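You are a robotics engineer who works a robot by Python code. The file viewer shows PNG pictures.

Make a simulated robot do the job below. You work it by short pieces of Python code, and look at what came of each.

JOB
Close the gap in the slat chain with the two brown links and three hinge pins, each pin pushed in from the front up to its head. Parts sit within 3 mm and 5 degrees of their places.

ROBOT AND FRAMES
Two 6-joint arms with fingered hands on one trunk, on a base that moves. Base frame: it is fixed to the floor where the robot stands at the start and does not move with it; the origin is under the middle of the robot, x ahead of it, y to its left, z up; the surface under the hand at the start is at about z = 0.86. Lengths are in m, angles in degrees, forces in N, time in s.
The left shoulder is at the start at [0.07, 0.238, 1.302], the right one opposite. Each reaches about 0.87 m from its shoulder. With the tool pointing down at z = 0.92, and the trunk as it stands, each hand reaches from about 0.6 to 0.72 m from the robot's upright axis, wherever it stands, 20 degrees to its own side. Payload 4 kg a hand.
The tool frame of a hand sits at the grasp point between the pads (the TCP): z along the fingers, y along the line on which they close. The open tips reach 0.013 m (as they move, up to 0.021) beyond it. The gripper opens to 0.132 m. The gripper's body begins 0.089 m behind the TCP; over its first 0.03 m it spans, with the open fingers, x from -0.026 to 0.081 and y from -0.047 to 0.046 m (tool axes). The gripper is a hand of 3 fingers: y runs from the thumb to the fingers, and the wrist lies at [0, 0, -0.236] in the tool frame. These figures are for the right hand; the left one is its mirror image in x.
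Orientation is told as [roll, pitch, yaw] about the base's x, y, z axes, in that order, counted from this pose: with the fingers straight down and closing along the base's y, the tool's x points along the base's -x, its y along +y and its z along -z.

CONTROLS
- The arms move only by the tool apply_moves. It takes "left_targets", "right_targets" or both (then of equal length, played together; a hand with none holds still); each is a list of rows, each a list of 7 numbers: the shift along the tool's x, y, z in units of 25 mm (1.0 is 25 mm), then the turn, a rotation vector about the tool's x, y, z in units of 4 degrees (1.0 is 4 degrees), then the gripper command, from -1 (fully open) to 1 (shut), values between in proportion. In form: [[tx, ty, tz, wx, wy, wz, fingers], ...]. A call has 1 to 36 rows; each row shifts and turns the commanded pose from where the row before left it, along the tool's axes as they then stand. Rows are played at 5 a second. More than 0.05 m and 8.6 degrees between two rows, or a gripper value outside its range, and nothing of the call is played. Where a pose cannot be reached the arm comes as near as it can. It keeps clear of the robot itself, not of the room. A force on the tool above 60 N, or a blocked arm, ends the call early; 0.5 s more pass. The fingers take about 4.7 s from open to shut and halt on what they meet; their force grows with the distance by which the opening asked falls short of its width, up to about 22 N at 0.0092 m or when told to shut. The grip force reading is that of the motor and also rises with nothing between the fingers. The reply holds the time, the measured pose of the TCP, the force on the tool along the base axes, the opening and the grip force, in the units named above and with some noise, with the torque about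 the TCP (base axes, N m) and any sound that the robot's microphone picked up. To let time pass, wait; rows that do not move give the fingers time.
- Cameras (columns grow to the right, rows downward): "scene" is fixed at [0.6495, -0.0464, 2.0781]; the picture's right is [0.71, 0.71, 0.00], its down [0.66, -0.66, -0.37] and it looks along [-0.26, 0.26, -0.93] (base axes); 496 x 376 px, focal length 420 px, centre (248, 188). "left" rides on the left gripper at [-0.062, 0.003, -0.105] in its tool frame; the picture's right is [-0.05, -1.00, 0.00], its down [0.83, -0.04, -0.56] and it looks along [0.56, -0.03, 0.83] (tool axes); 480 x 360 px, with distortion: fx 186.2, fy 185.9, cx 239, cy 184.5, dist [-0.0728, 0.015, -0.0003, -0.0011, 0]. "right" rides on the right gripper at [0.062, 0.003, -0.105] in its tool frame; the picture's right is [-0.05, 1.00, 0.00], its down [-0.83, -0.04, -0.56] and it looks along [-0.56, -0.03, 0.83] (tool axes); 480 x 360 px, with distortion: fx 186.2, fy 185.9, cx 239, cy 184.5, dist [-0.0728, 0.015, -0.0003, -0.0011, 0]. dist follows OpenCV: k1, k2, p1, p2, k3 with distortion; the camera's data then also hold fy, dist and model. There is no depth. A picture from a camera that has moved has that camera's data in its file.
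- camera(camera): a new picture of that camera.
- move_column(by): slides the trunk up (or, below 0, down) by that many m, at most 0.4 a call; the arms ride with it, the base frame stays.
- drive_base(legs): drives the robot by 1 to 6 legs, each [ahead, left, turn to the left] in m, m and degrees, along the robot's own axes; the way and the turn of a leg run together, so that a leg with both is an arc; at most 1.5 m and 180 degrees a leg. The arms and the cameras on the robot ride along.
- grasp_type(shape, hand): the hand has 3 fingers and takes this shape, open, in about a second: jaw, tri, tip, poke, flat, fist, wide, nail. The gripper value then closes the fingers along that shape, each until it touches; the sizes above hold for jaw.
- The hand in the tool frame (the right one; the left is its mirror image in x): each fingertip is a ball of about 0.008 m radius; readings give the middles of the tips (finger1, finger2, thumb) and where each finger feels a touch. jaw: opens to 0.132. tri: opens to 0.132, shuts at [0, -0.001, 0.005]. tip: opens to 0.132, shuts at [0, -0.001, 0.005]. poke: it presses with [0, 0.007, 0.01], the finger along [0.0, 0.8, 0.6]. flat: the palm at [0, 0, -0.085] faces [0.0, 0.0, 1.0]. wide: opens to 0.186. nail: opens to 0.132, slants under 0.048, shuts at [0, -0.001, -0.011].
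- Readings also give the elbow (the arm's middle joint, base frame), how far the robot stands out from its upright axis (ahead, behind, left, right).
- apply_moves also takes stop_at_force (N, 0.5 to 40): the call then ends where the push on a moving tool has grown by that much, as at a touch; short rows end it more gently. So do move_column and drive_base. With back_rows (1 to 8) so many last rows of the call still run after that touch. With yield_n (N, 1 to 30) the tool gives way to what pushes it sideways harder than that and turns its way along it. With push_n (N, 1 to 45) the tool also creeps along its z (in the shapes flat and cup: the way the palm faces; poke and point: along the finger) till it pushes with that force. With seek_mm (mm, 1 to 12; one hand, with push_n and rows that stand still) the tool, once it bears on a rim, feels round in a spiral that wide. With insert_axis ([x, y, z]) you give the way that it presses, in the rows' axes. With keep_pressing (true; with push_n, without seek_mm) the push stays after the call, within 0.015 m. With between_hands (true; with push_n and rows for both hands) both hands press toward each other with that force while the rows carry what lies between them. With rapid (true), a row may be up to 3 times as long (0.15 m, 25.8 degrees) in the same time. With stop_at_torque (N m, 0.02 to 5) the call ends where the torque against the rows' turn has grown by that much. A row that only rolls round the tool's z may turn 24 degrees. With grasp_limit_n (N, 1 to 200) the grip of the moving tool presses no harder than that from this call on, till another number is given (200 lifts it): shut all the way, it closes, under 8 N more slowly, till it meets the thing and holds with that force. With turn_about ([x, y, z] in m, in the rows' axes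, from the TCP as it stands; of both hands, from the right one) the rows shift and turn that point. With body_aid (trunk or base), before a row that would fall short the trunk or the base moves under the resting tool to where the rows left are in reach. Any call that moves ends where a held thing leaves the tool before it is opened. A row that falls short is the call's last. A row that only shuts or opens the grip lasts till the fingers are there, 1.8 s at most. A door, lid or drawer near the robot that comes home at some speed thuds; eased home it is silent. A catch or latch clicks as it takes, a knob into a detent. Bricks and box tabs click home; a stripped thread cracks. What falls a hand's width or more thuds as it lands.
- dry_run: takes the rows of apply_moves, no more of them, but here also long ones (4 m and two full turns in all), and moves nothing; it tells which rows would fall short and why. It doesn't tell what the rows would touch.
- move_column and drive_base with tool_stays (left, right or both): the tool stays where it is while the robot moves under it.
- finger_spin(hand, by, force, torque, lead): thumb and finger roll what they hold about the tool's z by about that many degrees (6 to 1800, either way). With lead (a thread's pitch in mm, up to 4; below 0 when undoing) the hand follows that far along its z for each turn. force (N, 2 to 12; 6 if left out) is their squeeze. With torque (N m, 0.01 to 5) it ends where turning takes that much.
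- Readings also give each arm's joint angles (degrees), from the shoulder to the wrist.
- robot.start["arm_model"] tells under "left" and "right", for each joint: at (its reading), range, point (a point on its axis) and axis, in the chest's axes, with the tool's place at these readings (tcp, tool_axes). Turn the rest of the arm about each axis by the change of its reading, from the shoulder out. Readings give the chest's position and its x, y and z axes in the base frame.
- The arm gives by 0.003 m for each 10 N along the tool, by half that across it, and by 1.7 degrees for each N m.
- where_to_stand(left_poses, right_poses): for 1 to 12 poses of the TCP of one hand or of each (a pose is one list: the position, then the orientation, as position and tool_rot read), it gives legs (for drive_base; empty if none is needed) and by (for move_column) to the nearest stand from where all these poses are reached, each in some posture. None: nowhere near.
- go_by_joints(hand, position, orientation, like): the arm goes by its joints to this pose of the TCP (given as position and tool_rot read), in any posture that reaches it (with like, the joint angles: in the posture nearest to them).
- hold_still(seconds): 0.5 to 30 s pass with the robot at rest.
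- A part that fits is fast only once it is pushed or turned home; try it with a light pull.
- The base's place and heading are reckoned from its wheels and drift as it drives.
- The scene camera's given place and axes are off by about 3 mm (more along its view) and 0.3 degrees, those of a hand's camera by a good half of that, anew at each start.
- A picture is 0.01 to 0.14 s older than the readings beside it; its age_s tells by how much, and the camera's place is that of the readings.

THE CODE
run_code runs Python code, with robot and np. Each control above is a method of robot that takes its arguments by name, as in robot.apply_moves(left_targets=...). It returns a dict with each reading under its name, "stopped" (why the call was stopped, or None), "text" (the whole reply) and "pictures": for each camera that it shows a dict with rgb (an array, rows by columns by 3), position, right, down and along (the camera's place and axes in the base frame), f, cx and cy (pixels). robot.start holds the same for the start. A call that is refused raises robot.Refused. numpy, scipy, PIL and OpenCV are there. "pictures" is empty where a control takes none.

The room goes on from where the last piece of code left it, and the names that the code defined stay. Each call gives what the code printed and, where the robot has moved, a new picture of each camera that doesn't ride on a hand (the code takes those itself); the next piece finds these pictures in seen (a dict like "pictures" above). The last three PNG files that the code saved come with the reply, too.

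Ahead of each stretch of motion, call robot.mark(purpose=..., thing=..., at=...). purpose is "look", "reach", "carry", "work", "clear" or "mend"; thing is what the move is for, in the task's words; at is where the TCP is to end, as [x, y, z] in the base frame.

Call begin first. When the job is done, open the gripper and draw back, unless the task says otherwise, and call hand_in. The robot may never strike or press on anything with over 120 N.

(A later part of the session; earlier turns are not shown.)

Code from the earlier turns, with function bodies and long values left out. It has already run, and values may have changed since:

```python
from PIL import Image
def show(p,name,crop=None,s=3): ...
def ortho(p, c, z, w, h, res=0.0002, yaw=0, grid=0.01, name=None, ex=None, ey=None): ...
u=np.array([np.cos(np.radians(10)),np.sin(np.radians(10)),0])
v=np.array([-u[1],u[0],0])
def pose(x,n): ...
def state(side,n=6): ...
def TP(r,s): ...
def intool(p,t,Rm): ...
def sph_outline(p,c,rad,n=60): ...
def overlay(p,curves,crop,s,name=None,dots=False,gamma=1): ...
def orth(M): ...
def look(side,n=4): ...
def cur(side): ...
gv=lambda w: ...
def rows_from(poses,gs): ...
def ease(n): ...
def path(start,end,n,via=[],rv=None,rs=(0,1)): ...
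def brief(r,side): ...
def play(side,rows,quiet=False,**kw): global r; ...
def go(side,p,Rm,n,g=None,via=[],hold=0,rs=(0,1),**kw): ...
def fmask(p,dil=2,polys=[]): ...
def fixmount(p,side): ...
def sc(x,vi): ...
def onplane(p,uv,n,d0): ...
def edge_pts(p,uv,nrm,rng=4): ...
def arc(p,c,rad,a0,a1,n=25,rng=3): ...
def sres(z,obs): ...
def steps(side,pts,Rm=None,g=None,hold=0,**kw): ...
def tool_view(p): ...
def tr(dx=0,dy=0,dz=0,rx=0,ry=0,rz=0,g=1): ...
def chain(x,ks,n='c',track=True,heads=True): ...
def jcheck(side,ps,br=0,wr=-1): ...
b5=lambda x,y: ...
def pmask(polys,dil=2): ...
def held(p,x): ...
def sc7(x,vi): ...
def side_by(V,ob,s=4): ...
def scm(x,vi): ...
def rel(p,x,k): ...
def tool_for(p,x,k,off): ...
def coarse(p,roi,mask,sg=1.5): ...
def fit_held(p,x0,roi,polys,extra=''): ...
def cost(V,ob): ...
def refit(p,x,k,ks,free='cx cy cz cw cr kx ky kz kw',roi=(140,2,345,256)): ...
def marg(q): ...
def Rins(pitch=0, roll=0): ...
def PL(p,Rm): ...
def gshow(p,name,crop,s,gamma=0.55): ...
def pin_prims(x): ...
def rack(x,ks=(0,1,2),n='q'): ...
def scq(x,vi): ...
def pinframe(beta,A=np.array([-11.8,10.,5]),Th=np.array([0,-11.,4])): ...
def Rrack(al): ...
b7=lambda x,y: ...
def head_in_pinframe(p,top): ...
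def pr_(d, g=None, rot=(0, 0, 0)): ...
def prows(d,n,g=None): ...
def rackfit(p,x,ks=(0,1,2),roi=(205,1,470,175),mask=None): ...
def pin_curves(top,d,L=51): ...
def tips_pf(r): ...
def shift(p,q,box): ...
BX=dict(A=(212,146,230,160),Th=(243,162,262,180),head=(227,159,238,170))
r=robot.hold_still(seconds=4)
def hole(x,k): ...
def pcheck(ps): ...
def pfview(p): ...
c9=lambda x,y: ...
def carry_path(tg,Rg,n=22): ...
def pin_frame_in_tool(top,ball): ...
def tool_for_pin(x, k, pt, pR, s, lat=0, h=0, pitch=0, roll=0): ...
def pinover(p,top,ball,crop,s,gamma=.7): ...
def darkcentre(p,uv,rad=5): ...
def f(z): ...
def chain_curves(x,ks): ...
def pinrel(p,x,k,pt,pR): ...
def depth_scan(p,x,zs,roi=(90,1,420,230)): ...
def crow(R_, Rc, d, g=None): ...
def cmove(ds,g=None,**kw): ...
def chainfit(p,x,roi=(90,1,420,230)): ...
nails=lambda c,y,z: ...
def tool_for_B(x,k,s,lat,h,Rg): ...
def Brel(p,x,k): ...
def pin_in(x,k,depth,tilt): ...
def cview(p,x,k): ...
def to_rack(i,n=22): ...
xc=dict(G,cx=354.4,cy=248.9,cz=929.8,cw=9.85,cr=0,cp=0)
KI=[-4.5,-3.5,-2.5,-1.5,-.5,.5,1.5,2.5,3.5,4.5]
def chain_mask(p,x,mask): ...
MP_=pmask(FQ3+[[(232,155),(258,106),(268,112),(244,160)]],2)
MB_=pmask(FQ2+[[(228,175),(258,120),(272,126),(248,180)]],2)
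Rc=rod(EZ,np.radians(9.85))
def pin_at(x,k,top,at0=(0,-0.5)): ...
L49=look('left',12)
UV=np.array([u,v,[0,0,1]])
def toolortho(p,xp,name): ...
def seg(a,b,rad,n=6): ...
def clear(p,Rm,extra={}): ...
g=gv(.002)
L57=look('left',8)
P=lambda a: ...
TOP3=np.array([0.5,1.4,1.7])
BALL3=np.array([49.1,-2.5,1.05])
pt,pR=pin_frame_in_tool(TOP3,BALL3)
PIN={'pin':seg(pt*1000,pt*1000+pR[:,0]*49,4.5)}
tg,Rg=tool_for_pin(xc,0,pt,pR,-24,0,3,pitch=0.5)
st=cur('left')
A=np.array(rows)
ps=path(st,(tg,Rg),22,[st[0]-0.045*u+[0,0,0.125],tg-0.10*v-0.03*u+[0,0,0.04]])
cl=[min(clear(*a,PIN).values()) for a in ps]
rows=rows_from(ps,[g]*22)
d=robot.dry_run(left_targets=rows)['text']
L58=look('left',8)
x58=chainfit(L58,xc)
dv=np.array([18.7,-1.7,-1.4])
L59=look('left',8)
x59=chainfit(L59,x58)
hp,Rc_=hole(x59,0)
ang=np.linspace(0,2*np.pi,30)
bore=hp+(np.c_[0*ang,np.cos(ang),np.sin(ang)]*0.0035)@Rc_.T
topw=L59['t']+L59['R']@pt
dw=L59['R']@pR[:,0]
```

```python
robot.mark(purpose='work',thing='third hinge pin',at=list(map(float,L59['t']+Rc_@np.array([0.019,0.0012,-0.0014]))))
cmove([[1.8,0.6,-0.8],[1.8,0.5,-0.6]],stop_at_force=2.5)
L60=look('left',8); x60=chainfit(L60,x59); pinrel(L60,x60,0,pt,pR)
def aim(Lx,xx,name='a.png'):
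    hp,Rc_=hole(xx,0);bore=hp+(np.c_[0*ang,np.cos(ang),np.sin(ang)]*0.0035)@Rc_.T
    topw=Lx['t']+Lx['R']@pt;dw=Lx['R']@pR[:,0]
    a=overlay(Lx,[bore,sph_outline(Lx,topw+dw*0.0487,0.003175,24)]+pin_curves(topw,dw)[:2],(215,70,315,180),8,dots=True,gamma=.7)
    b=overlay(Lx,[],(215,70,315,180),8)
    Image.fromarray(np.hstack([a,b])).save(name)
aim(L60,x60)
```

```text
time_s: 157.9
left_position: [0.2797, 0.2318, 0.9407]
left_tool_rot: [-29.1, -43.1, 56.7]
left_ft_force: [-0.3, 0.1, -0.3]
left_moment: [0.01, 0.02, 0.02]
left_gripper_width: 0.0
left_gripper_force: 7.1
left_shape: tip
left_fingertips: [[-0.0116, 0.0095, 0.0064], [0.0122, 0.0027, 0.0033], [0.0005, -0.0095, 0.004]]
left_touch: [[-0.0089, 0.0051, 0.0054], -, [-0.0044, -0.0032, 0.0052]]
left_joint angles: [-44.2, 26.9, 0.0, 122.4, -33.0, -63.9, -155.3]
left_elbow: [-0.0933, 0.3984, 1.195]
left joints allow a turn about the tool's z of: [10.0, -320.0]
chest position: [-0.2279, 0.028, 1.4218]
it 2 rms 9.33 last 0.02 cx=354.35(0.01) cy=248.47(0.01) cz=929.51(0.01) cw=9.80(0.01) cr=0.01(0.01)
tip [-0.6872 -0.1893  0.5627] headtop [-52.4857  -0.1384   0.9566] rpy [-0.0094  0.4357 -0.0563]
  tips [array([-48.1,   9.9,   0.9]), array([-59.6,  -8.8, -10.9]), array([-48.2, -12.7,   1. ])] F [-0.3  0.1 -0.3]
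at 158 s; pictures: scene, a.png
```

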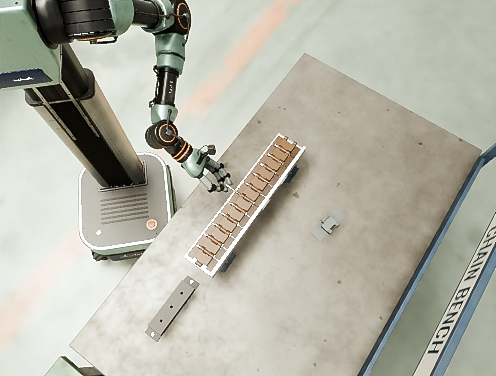

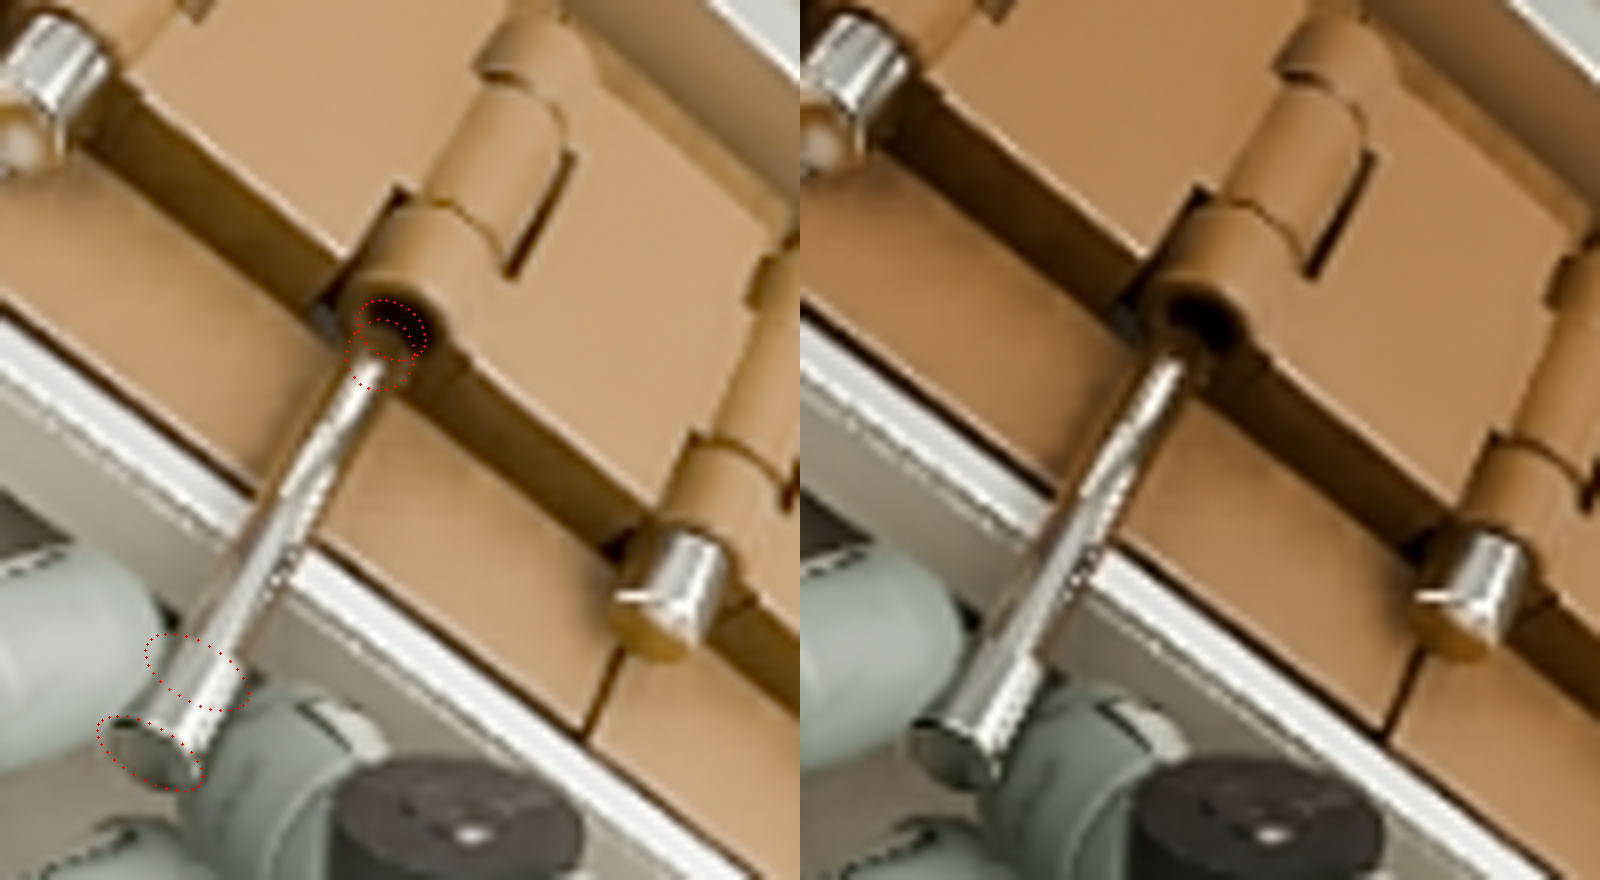

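```python
cmove([[1.6,0,0],[2,-0.1,0],[2,0,0],[2,0,0],[2,0,0],[2,0,0.1],[1.7,0,0.1],[1.4,0,0]],stop_at_force=2.5)
L61=look('left',8); x61=chainfit(L61,x60); pinrel(L61,x61,0,pt,pR); print(r['stopped'])
print(shift(L60,L61,BX['head']))
aim(L61,x61)
```

```text
time_s: 159.8
left_position: [0.2961, 0.2352, 0.9407]
left_tool_rot: [-29.1, -43.1, 56.7]
left_ft_force: [-0.1, 0.0, -1.2]
left_moment: [0.03, 0.01, 0.01]
left_gripper_width: 0.0
left_gripper_force: 7.3
left_shape: tip
left_fingertips: [[-0.0116, 0.0095, 0.0064], [0.0122, 0.0027, 0.0033], [0.0005, -0.0095, 0.004]]
left_touch: [[-0.0092, 0.0044, 0.005], -, [-0.0045, -0.0026, 0.0051]]
left_joint angles: [-42.8, 29.9, 0.0, 121.2, -30.5, -64.5, -154.3]
left_elbow: [-0.0793, 0.408, 1.1991]
left joints allow a turn about the tool's z of: [10.0, -320.0]
chest position: [-0.2279, 0.028, 1.4218]
it 2 rms 8.19 last 0.02 cx=354.83(0.01) cy=249.54(0.01) cz=929.31(0.01) cw=9.78(0.01) cr=-0.01(0.01)
tip [14.538   0.74    1.1683] headtop [-37.2606   0.7681   1.5527] rpy [ 0.05    0.4253 -0.0311]
  tips [array([-32.9,  10.8,   1.5]), array([-44.3,  -7.9, -10.3]), array([-33. , -11.8,   1.6])] F [-0.1  0.  -1.2]
None
[ 0.   -0.04]
at 161 s; pictures: scene, a.png
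```

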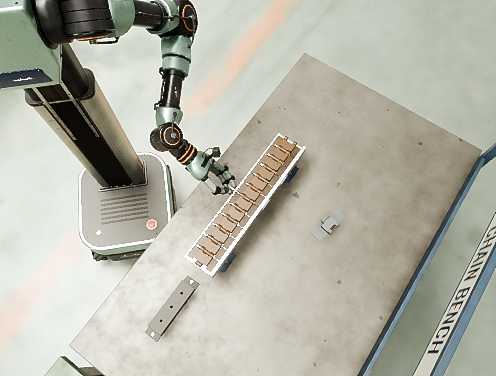

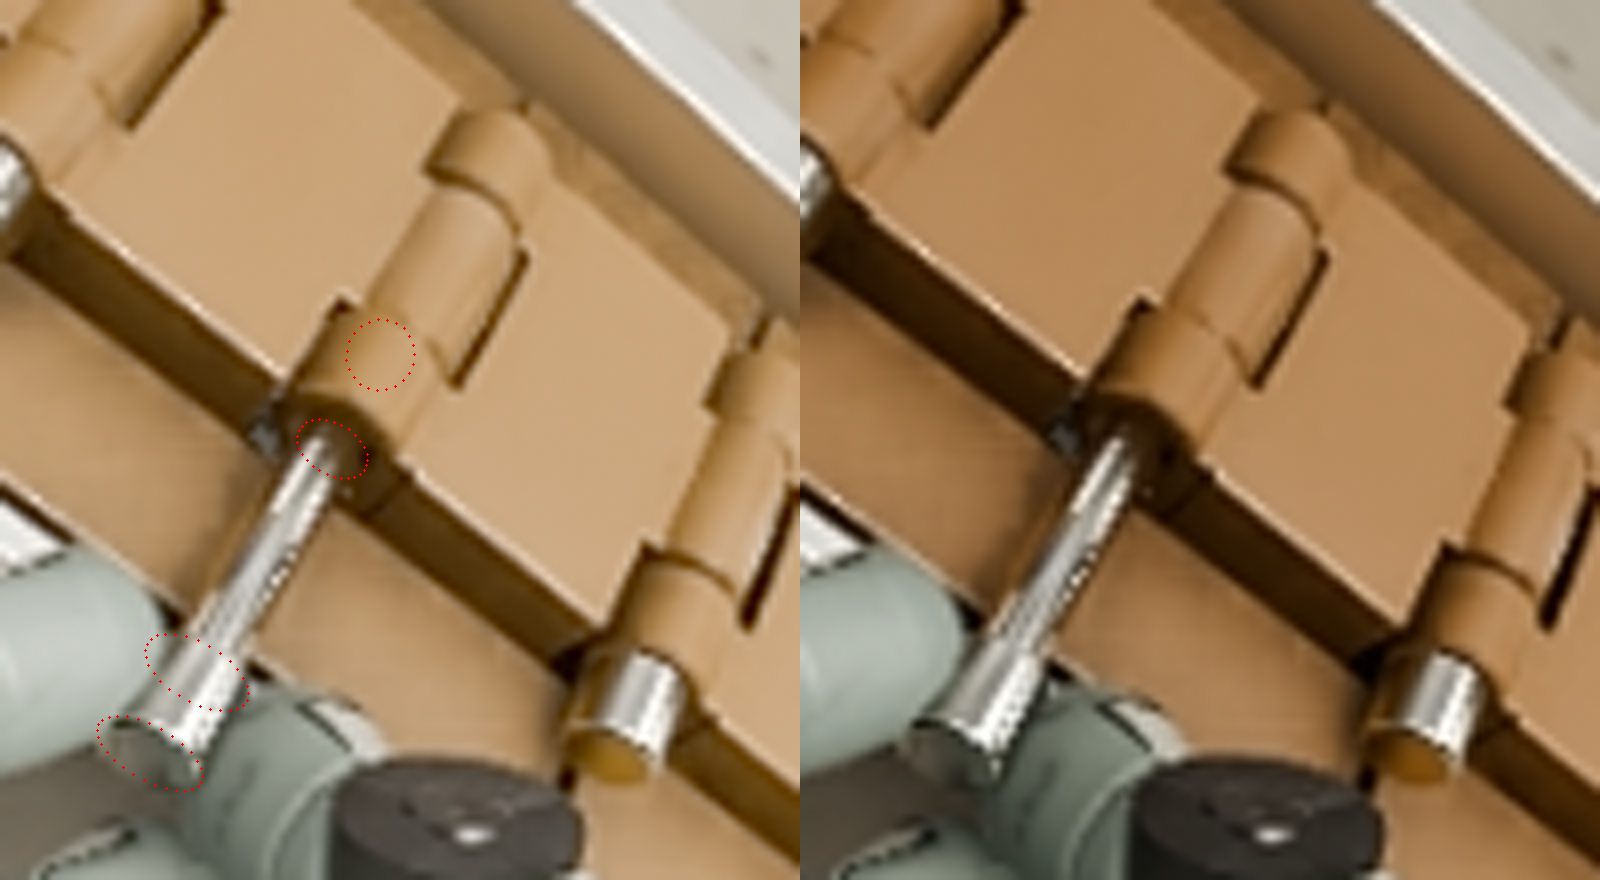

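```python
Rg=L49['R']
robot.mark(purpose='work',thing='third hinge pin',at=list(map(float,tool_for_B(x61,0,-18,-1.5,3,Rg))))
cmove([[0,0,0]],g=gv(.014),quiet=True)
go('left',tool_for_B(x61,0,-51.5,-1.5,-1.5,Rg),Rg,5)
MI=MB_
L62=look('left',10); x62=chainfit(L62,x61); Brel(L62,x62,0)
ims=[]
for top in [(-37.3,-2,-3.7),(-37.3,-1,-3.7),(-37.3,0,-3.7)]:
    ims.append(overlay(L62,pin_at(x62,0,top)[:2],(205,115,255,185),9,dots=True,gamma=.8))
Image.fromarray(np.hstack(ims)).save('a.png')
show(L62,'b.png',(200,60,350,210),6)
```

```text
time_s: 163.6
left_position: [0.2885, 0.228, 0.9561]
left_tool_rot: [-42.5, -50.8, 65.1]
left_ft_force: [-0.1, -0.2, 0.1]
left_moment: [-0.03, 0.02, 0.0]
left_gripper_width: 0.0134
left_gripper_force: 0.0
left_shape: tip
left_fingertips: [[-0.012, 0.014, 0.0051], [0.0121, 0.0152, 0.0053], [0.0001, -0.0168, 0.0041]]
left_joint angles: [-44.4, 19.5, 0.0, 118.8, -53.0, -56.8, -148.5]
left_elbow: [-0.1257, 0.3771, 1.1857]
left joints allow a turn about the tool's z of: [20.0, -320.0]
chest position: [-0.2283, 0.0279, 1.4218]
it 7 rms 8.05 last 0.05 cx=353.44(0.01) cy=250.48(0.01) cz=929.81(0.01) cw=9.99(0.01) cr=0.21(0.01)
B [-52.7  -2.6  -1.4] F [-0.1 -0.2  0.1] touch []
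at 164 s; pictures: scene, a.png, b.png
```

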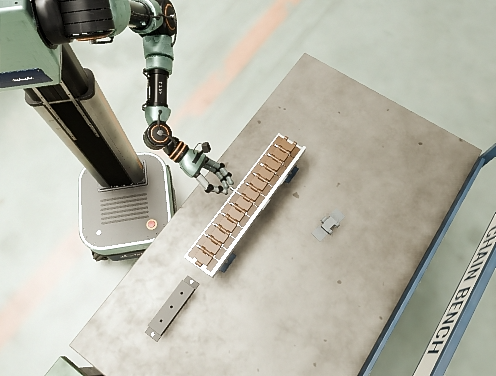

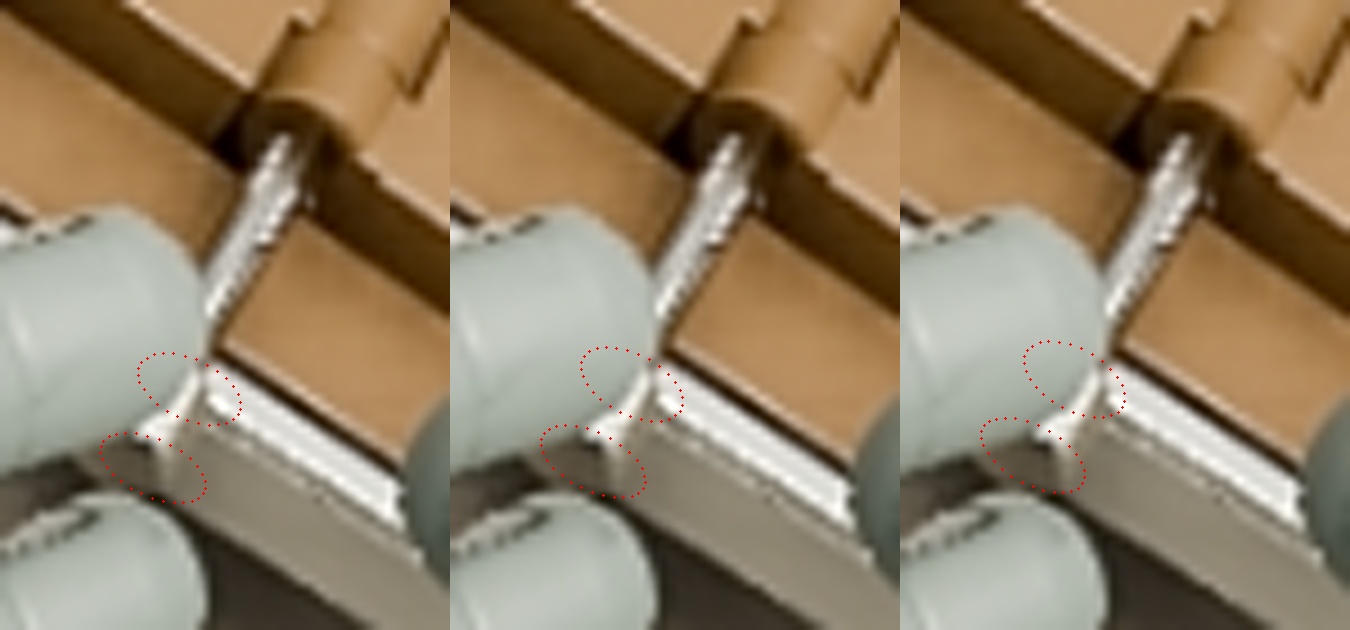

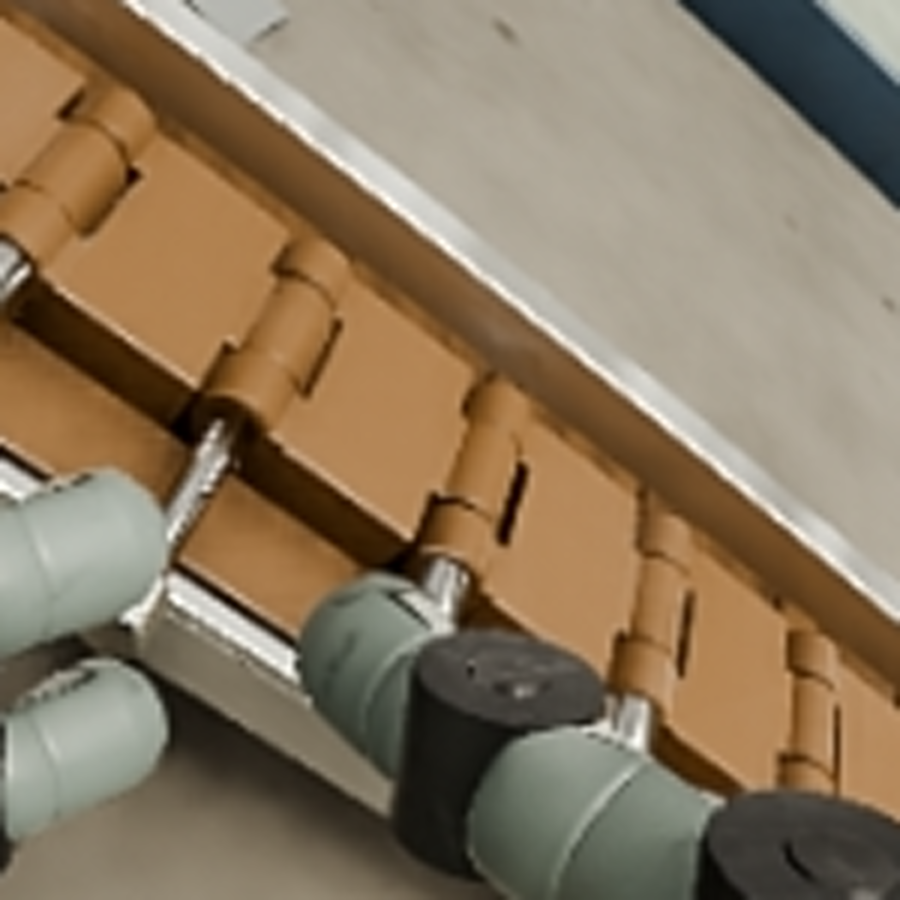

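```python
cmove([[2.5,1.1,-1.0],[2.3,0.6,-0.6],[1.5,0,1.4],[1.5,0,1.4],[1.6,0,1.2],[1.9,0,1.0],[2.2,0,0.7],[2.2,0,0.4]],stop_at_force=10)
L63=look('left',6); x63=chainfit(L63,x62); Brel(L63,x63,0); print(r['stopped'])
overlay(L63,pin_in(x63,0,25,0),(200,60,350,210),6,'a.png',dots=True,gamma=.7);
```

```text
time_s: 165.7
left_position: [0.3013, 0.2323, 0.9608]
left_tool_rot: [-42.3, -50.7, 65.0]
left_ft_force: [-5.0, -1.3, -0.1]
left_moment: [0.0, 0.06, 0.02]
left_gripper_width: 0.0141
left_gripper_force: 0.0
left_shape: tip
left_fingertips: [[-0.012, 0.014, 0.0051], [0.0121, 0.0152, 0.0053], [0.0001, -0.0168, 0.0041]]
left_touch: [-, [0.0068, 0.0142, 0.0141], -]
left_joint angles: [-43.5, 23.2, 0.0, 118.9, -49.5, -58.6, -148.3]
left_elbow: [-0.1061, 0.3864, 1.1882]
left joints allow a turn about the tool's z of: [20.0, -320.0]
chest position: [-0.2301, 0.028, 1.4211]
it 7 rms 6.57 last 0.03 cx=355.16(0.01) cy=250.19(0.01) cz=930.17(0.01) cw=10.09(0.01) cr=0.23(0.01)
B [-39.5  -0.6   3.2] F [-5.2 -0.4 -0.1] touch [None, array([-29.3,   2.2,   3.3]), None]
None
at 166 s; pictures: scene, a.png
```

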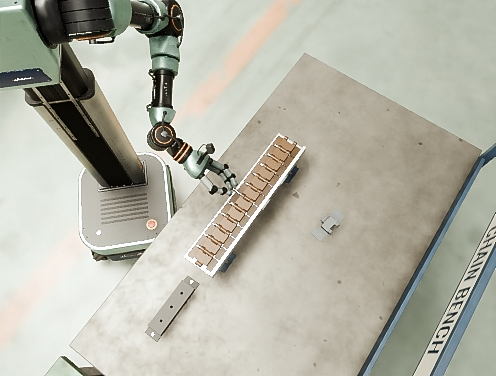

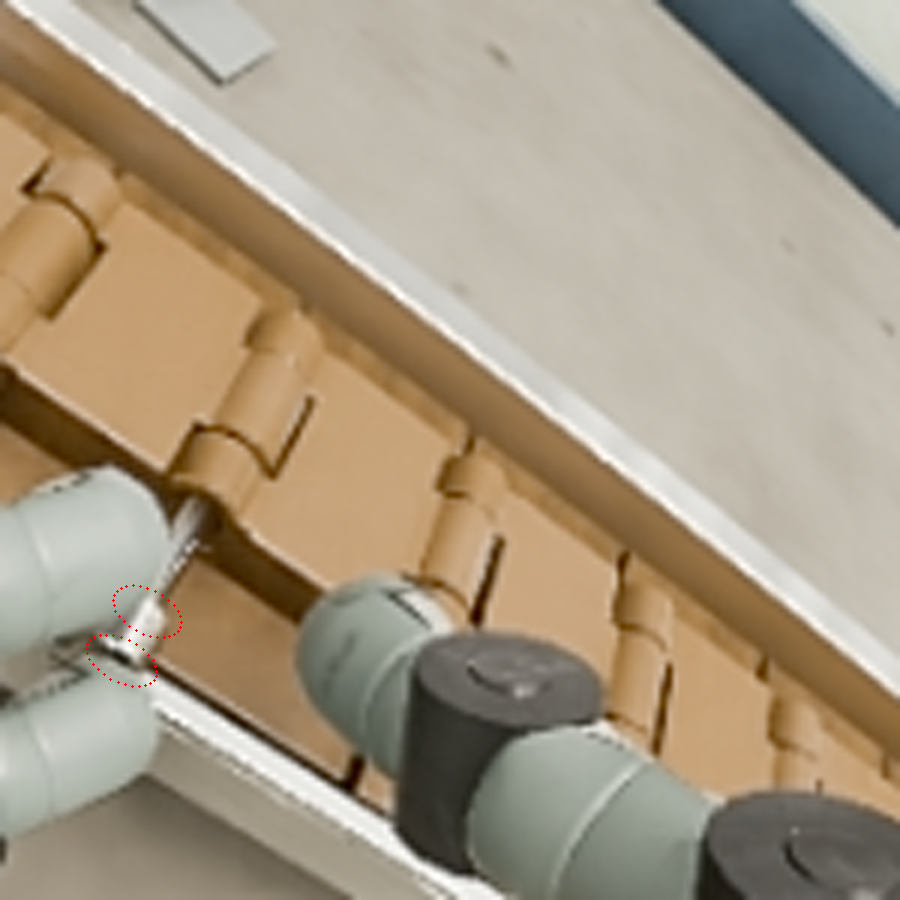

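```python
L63=look('left',14)
show(L63,'a.png',(200,95,310,205),9)
ortho(L63,pose(x63,'c')[0],x63['cz']/1000+0.014,0.16,0.12,res=0.00012,yaw=x63['cw'],name='b.png')
ims=[]
for top in [(-29.3,1.5,-2),(-29.3,1.5,0),(-29.3,2,2)]:
    ims.append(overlay(L63,pin_at(x63,0,top,(0,0))[:2],(203,120,253,190),9,dots=True,gamma=.8))
Image.fromarray(np.hstack(ims)).save('c.png')
print(KI)
```

```text
[-4.5, -3.5, -2.5, -1.5, -0.5, 0.5, 1.5, 2.5, 3.5, 4.5]
at 166 s; pictures: a.png, b.png, c.png
```

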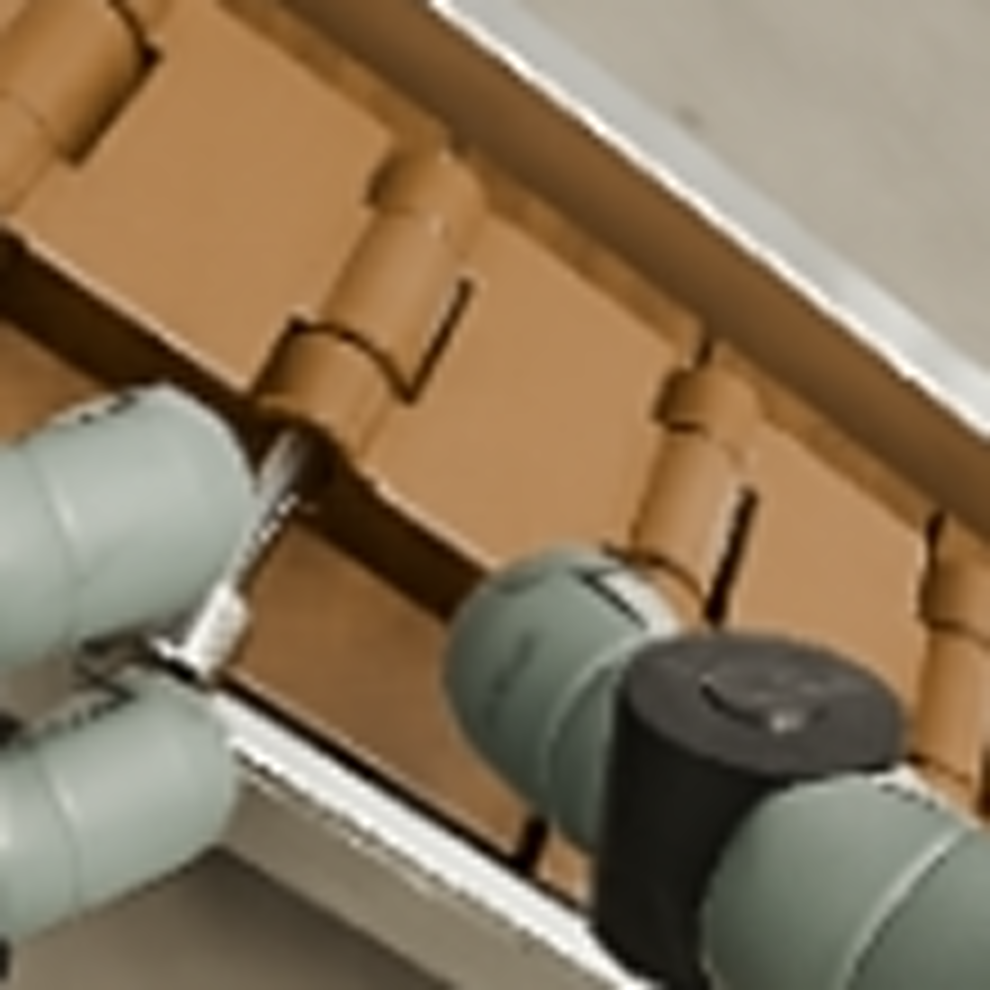

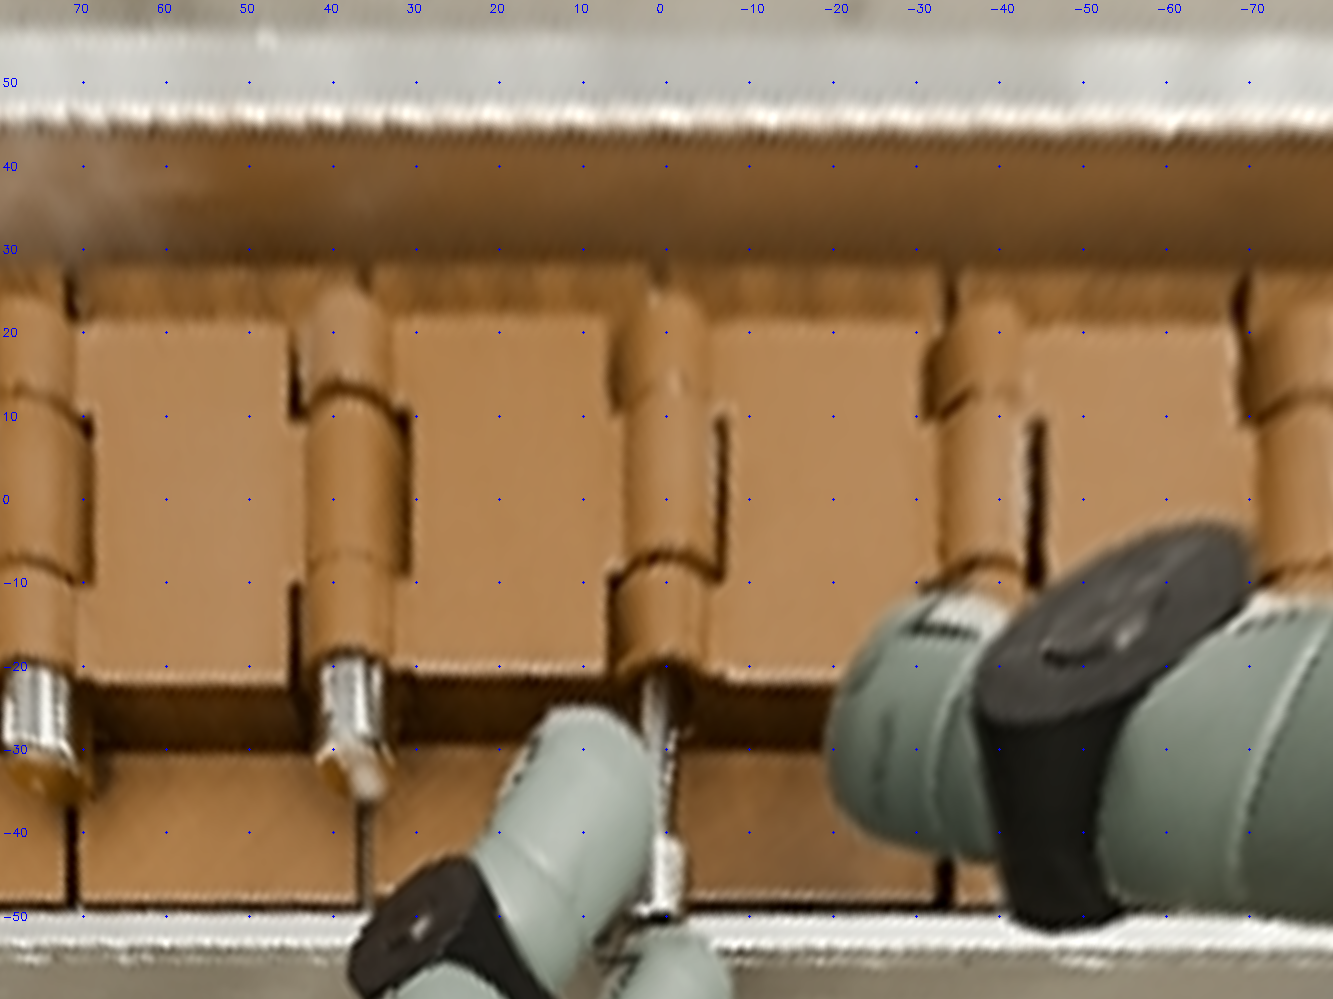

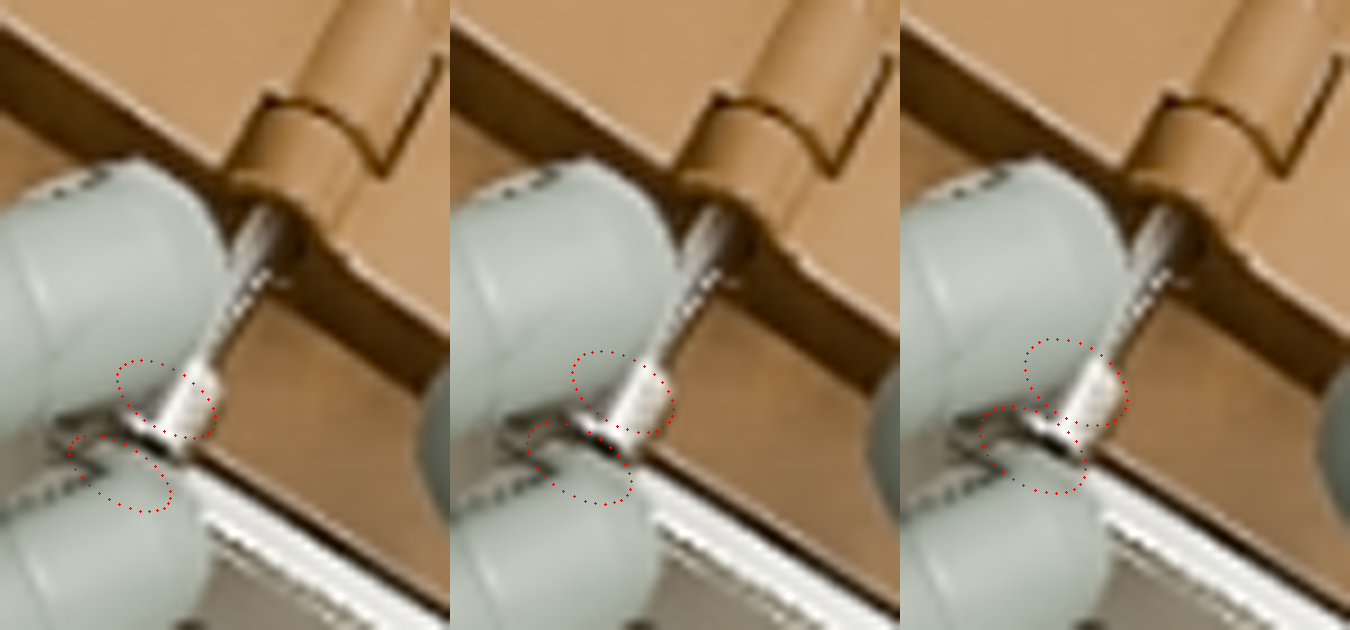

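```python
robot.mark(purpose='mend',thing='third hinge pin',at=list(map(float,tool_for_B(x63,0,-34,-1.5,2,Rg))))
cmove([[-2.5,0,0],[-1,0,-2],[0,0,-2.5]],quiet=True)
L64=look('left',6); x64=chainfit(L64,x63); Brel(L64,x64,0)
show(L64,'a.png',(200,95,310,205),9)
```

```text
it 7 rms 7.14 last 0.03 cx=353.49(0.01) cy=250.73(0.01) cz=929.82(0.01) cw=9.96(0.01) cr=0.29(0.01)
B [-40.1  -0.9  -0.8] F [-0.4  0.2  0.8] touch []
at 167 s; pictures: scene, a.png
```

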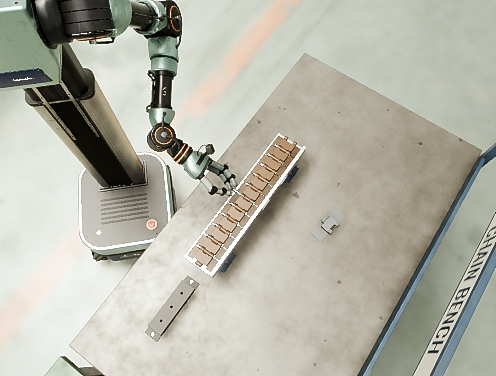

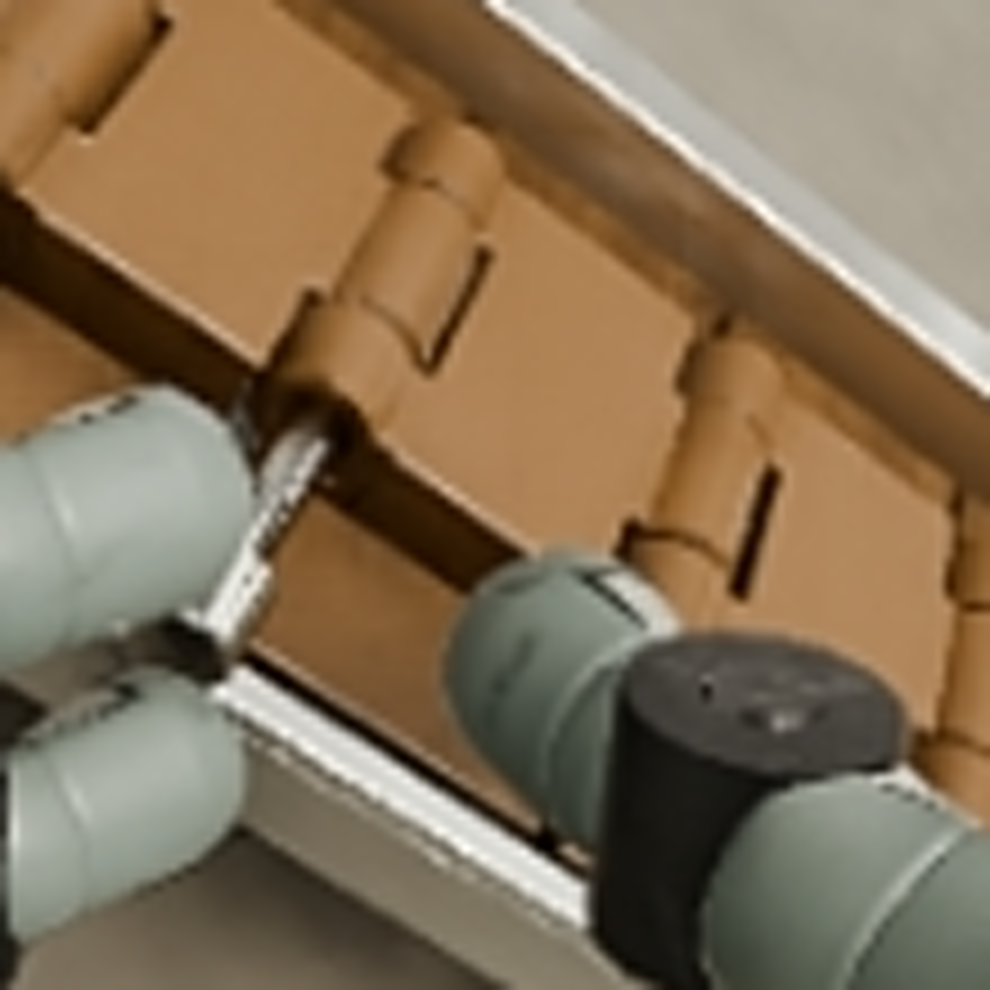

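```python
cmove([[0.9,0,0.3],[0.8,-0.4,0.9],[0.8,-0.3,0.9],[1.0,-0.2,0.5],[1.5,0,0.2],[1.8,0,0.1]],stop_at_force=9,quiet=True)
L65=look('left',6); x65=chainfit(L65,x64); Brel(L65,x65,0); print(r['stopped'])
show(L65,'a.png',(200,95,310,205),9)
```

```text
it 3 rms 6.34 last 0.02 cx=353.88(0.01) cy=249.44(0.01) cz=929.78(0.01) cw=9.86(0.01) cr=0.11(0.01)
B [-32.9  -0.8   1.3] F [-0.8  0.1 -0.1] touch []
None
at 169 s; pictures: scene, a.png
```

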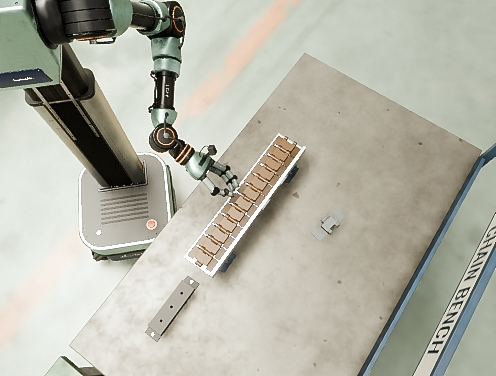

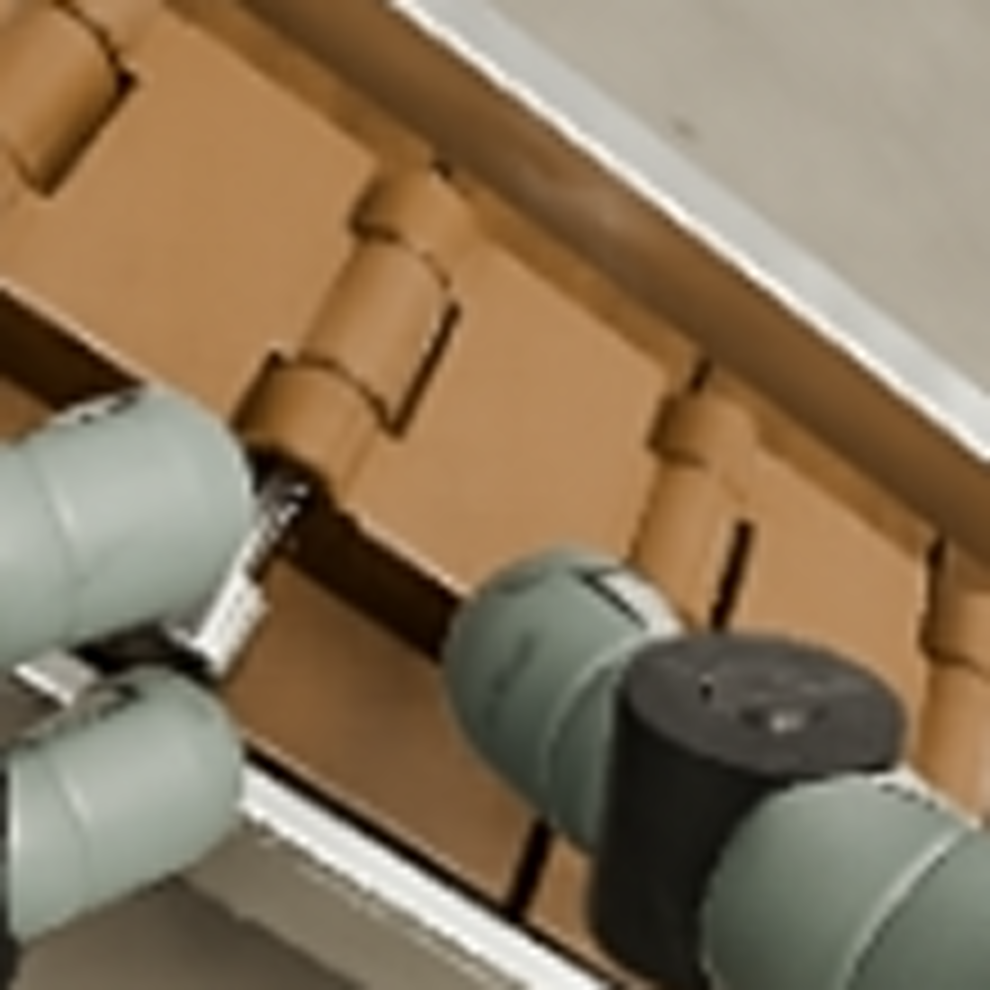

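```python
robot.mark(purpose='work',thing='third hinge pin',at=list(map(float,tool_for_B(x65,0,-18,-1,2.8,Rg))))
cmove([[2.2,-0.2,0.6],[2.6,-0.2,0.5],[2.8,0,0.3],[2.5,0,0],[2,0,0],[1.6,0,0],[1.2,0,0],[1.0,0,0],[0.9,0,0],[0,0,0],[0,0,0]],stop_at_force=10)
L66=look('left',8); x66=chainfit(L66,x65); Brel(L66,x66,0); print(r['stopped'])
overlay(L66,pin_in(x66,0,43.1,0)+pin_in(x66,1,43.1,0),(160,80,330,230),6,'a.png',dots=True,gamma=.7);
```

```text
time_s: 171.4
left_position: [0.3218, 0.2351, 0.9599]
left_tool_rot: [-42.3, -50.8, 65.1]
left_ft_force: [-4.4, -1.3, 0.2]
left_mean force: [-5.29, -0.66, 0.29]
left_moment: [-0.03, 0.12, -0.01]
left_gripper_width: 0.0141
left_gripper_force: 0.0
left_shape: tip
left_fingertips: [[-0.012, 0.014, 0.0051], [0.0121, 0.0152, 0.0052], [0.0001, -0.0168, 0.0041]]
left_touch: [-, [0.0069, 0.0132, 0.0134], -]
left_joint angles: [-41.1, 26.4, 0.0, 117.1, -46.3, -59.4, -148.2]
left_elbow: [-0.083, 0.3917, 1.1837]
left joints allow a turn about the tool's z of: [20.0, -320.0]
chest position: [-0.2303, 0.0275, 1.4217]
it 5 rms 4.46 last 0.02 cx=354.30(0.02) cy=248.46(0.01) cz=929.14(0.02) cw=9.90(0.01) cr=0.03(0.01)
B [-18.   -1.3   2.7] F [-5.3  0.3  0.3] touch [None, array([-8.2,  0.5,  3.5]), None]
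None
at 171 s; pictures: scene, a.png
```

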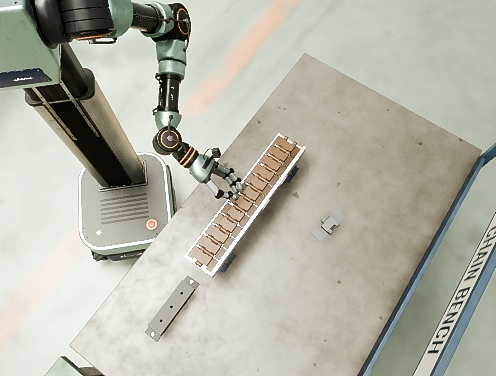

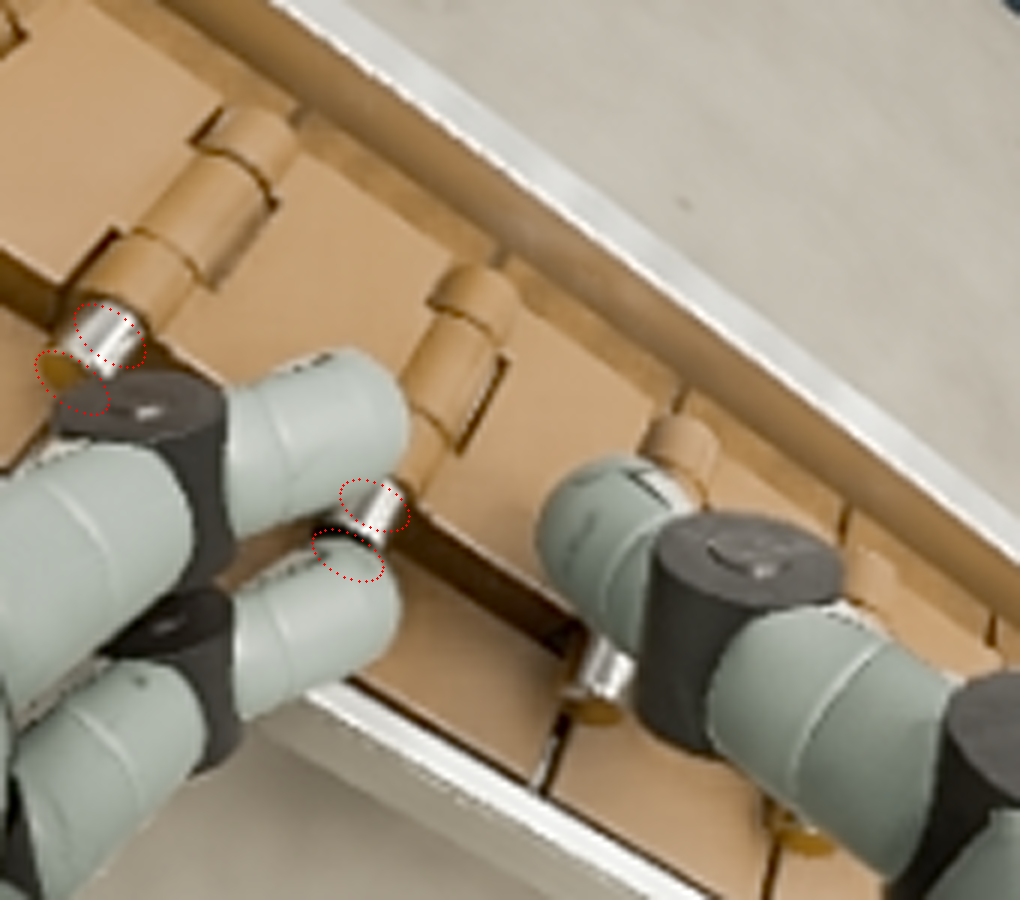

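```python
robot.mark(purpose='clear',thing='third hinge pin',at=list(map(float,L66['t']+Rc@np.array([-0.062,0,0.006]))))
cmove([[-4,0,0],[-9,0,.5],[-14,0,1.5],[-16,0,2],[-13,0,1.5],[-6,0,.5]])
L67=look('left',12); x67=chainfit(L67,x66); Brel(L67,x67,0)
overlay(L67,sum([pin_in(x67,k,43.1,0) for k in (-2,-1,0,1,2)],[]),(180,40,380,200),6,'a.png',dots=True,gamma=.7)
ortho(L67,pose(x67,'c')[0],x67['cz']/1000+0.014,0.2,0.11,res=0.00013,yaw=x67['cw'],name='b.png');
show(L67,'c.png',None,2)
```

```text
time_s: 173.1
left_position: [0.2641, 0.2242, 0.9674]
left_tool_rot: [-42.5, -50.8, 65.1]
left_ft_force: [-0.8, 0.5, 0.4]
left_moment: [0.02, 0.01, 0.02]
left_gripper_width: 0.014
left_gripper_force: 0.1
left_shape: tip
left_fingertips: [[-0.012, 0.014, 0.0051], [0.0121, 0.0152, 0.0052], [0.0001, -0.0168, 0.0041]]
left_joint angles: [-48.1, 15.7, 0.0, 122.7, -56.3, -56.2, -149.5]
left_elbow: [-0.156, 0.3717, 1.1928]
left joints allow a turn about the tool's z of: [20.0, -320.0]
chest position: [-0.2279, 0.027, 1.4209]
it 7 rms 8.32 last 0.04 cx=354.27(0.01) cy=249.82(0.01) cz=929.01(0.01) cw=9.84(0.01) cr=0.07(0.01)
B [-77.6  -2.2   9. ] F [-0.7  0.6  0.4] touch []
at 173 s; pictures: scene, a.png, b.png, c.png
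```

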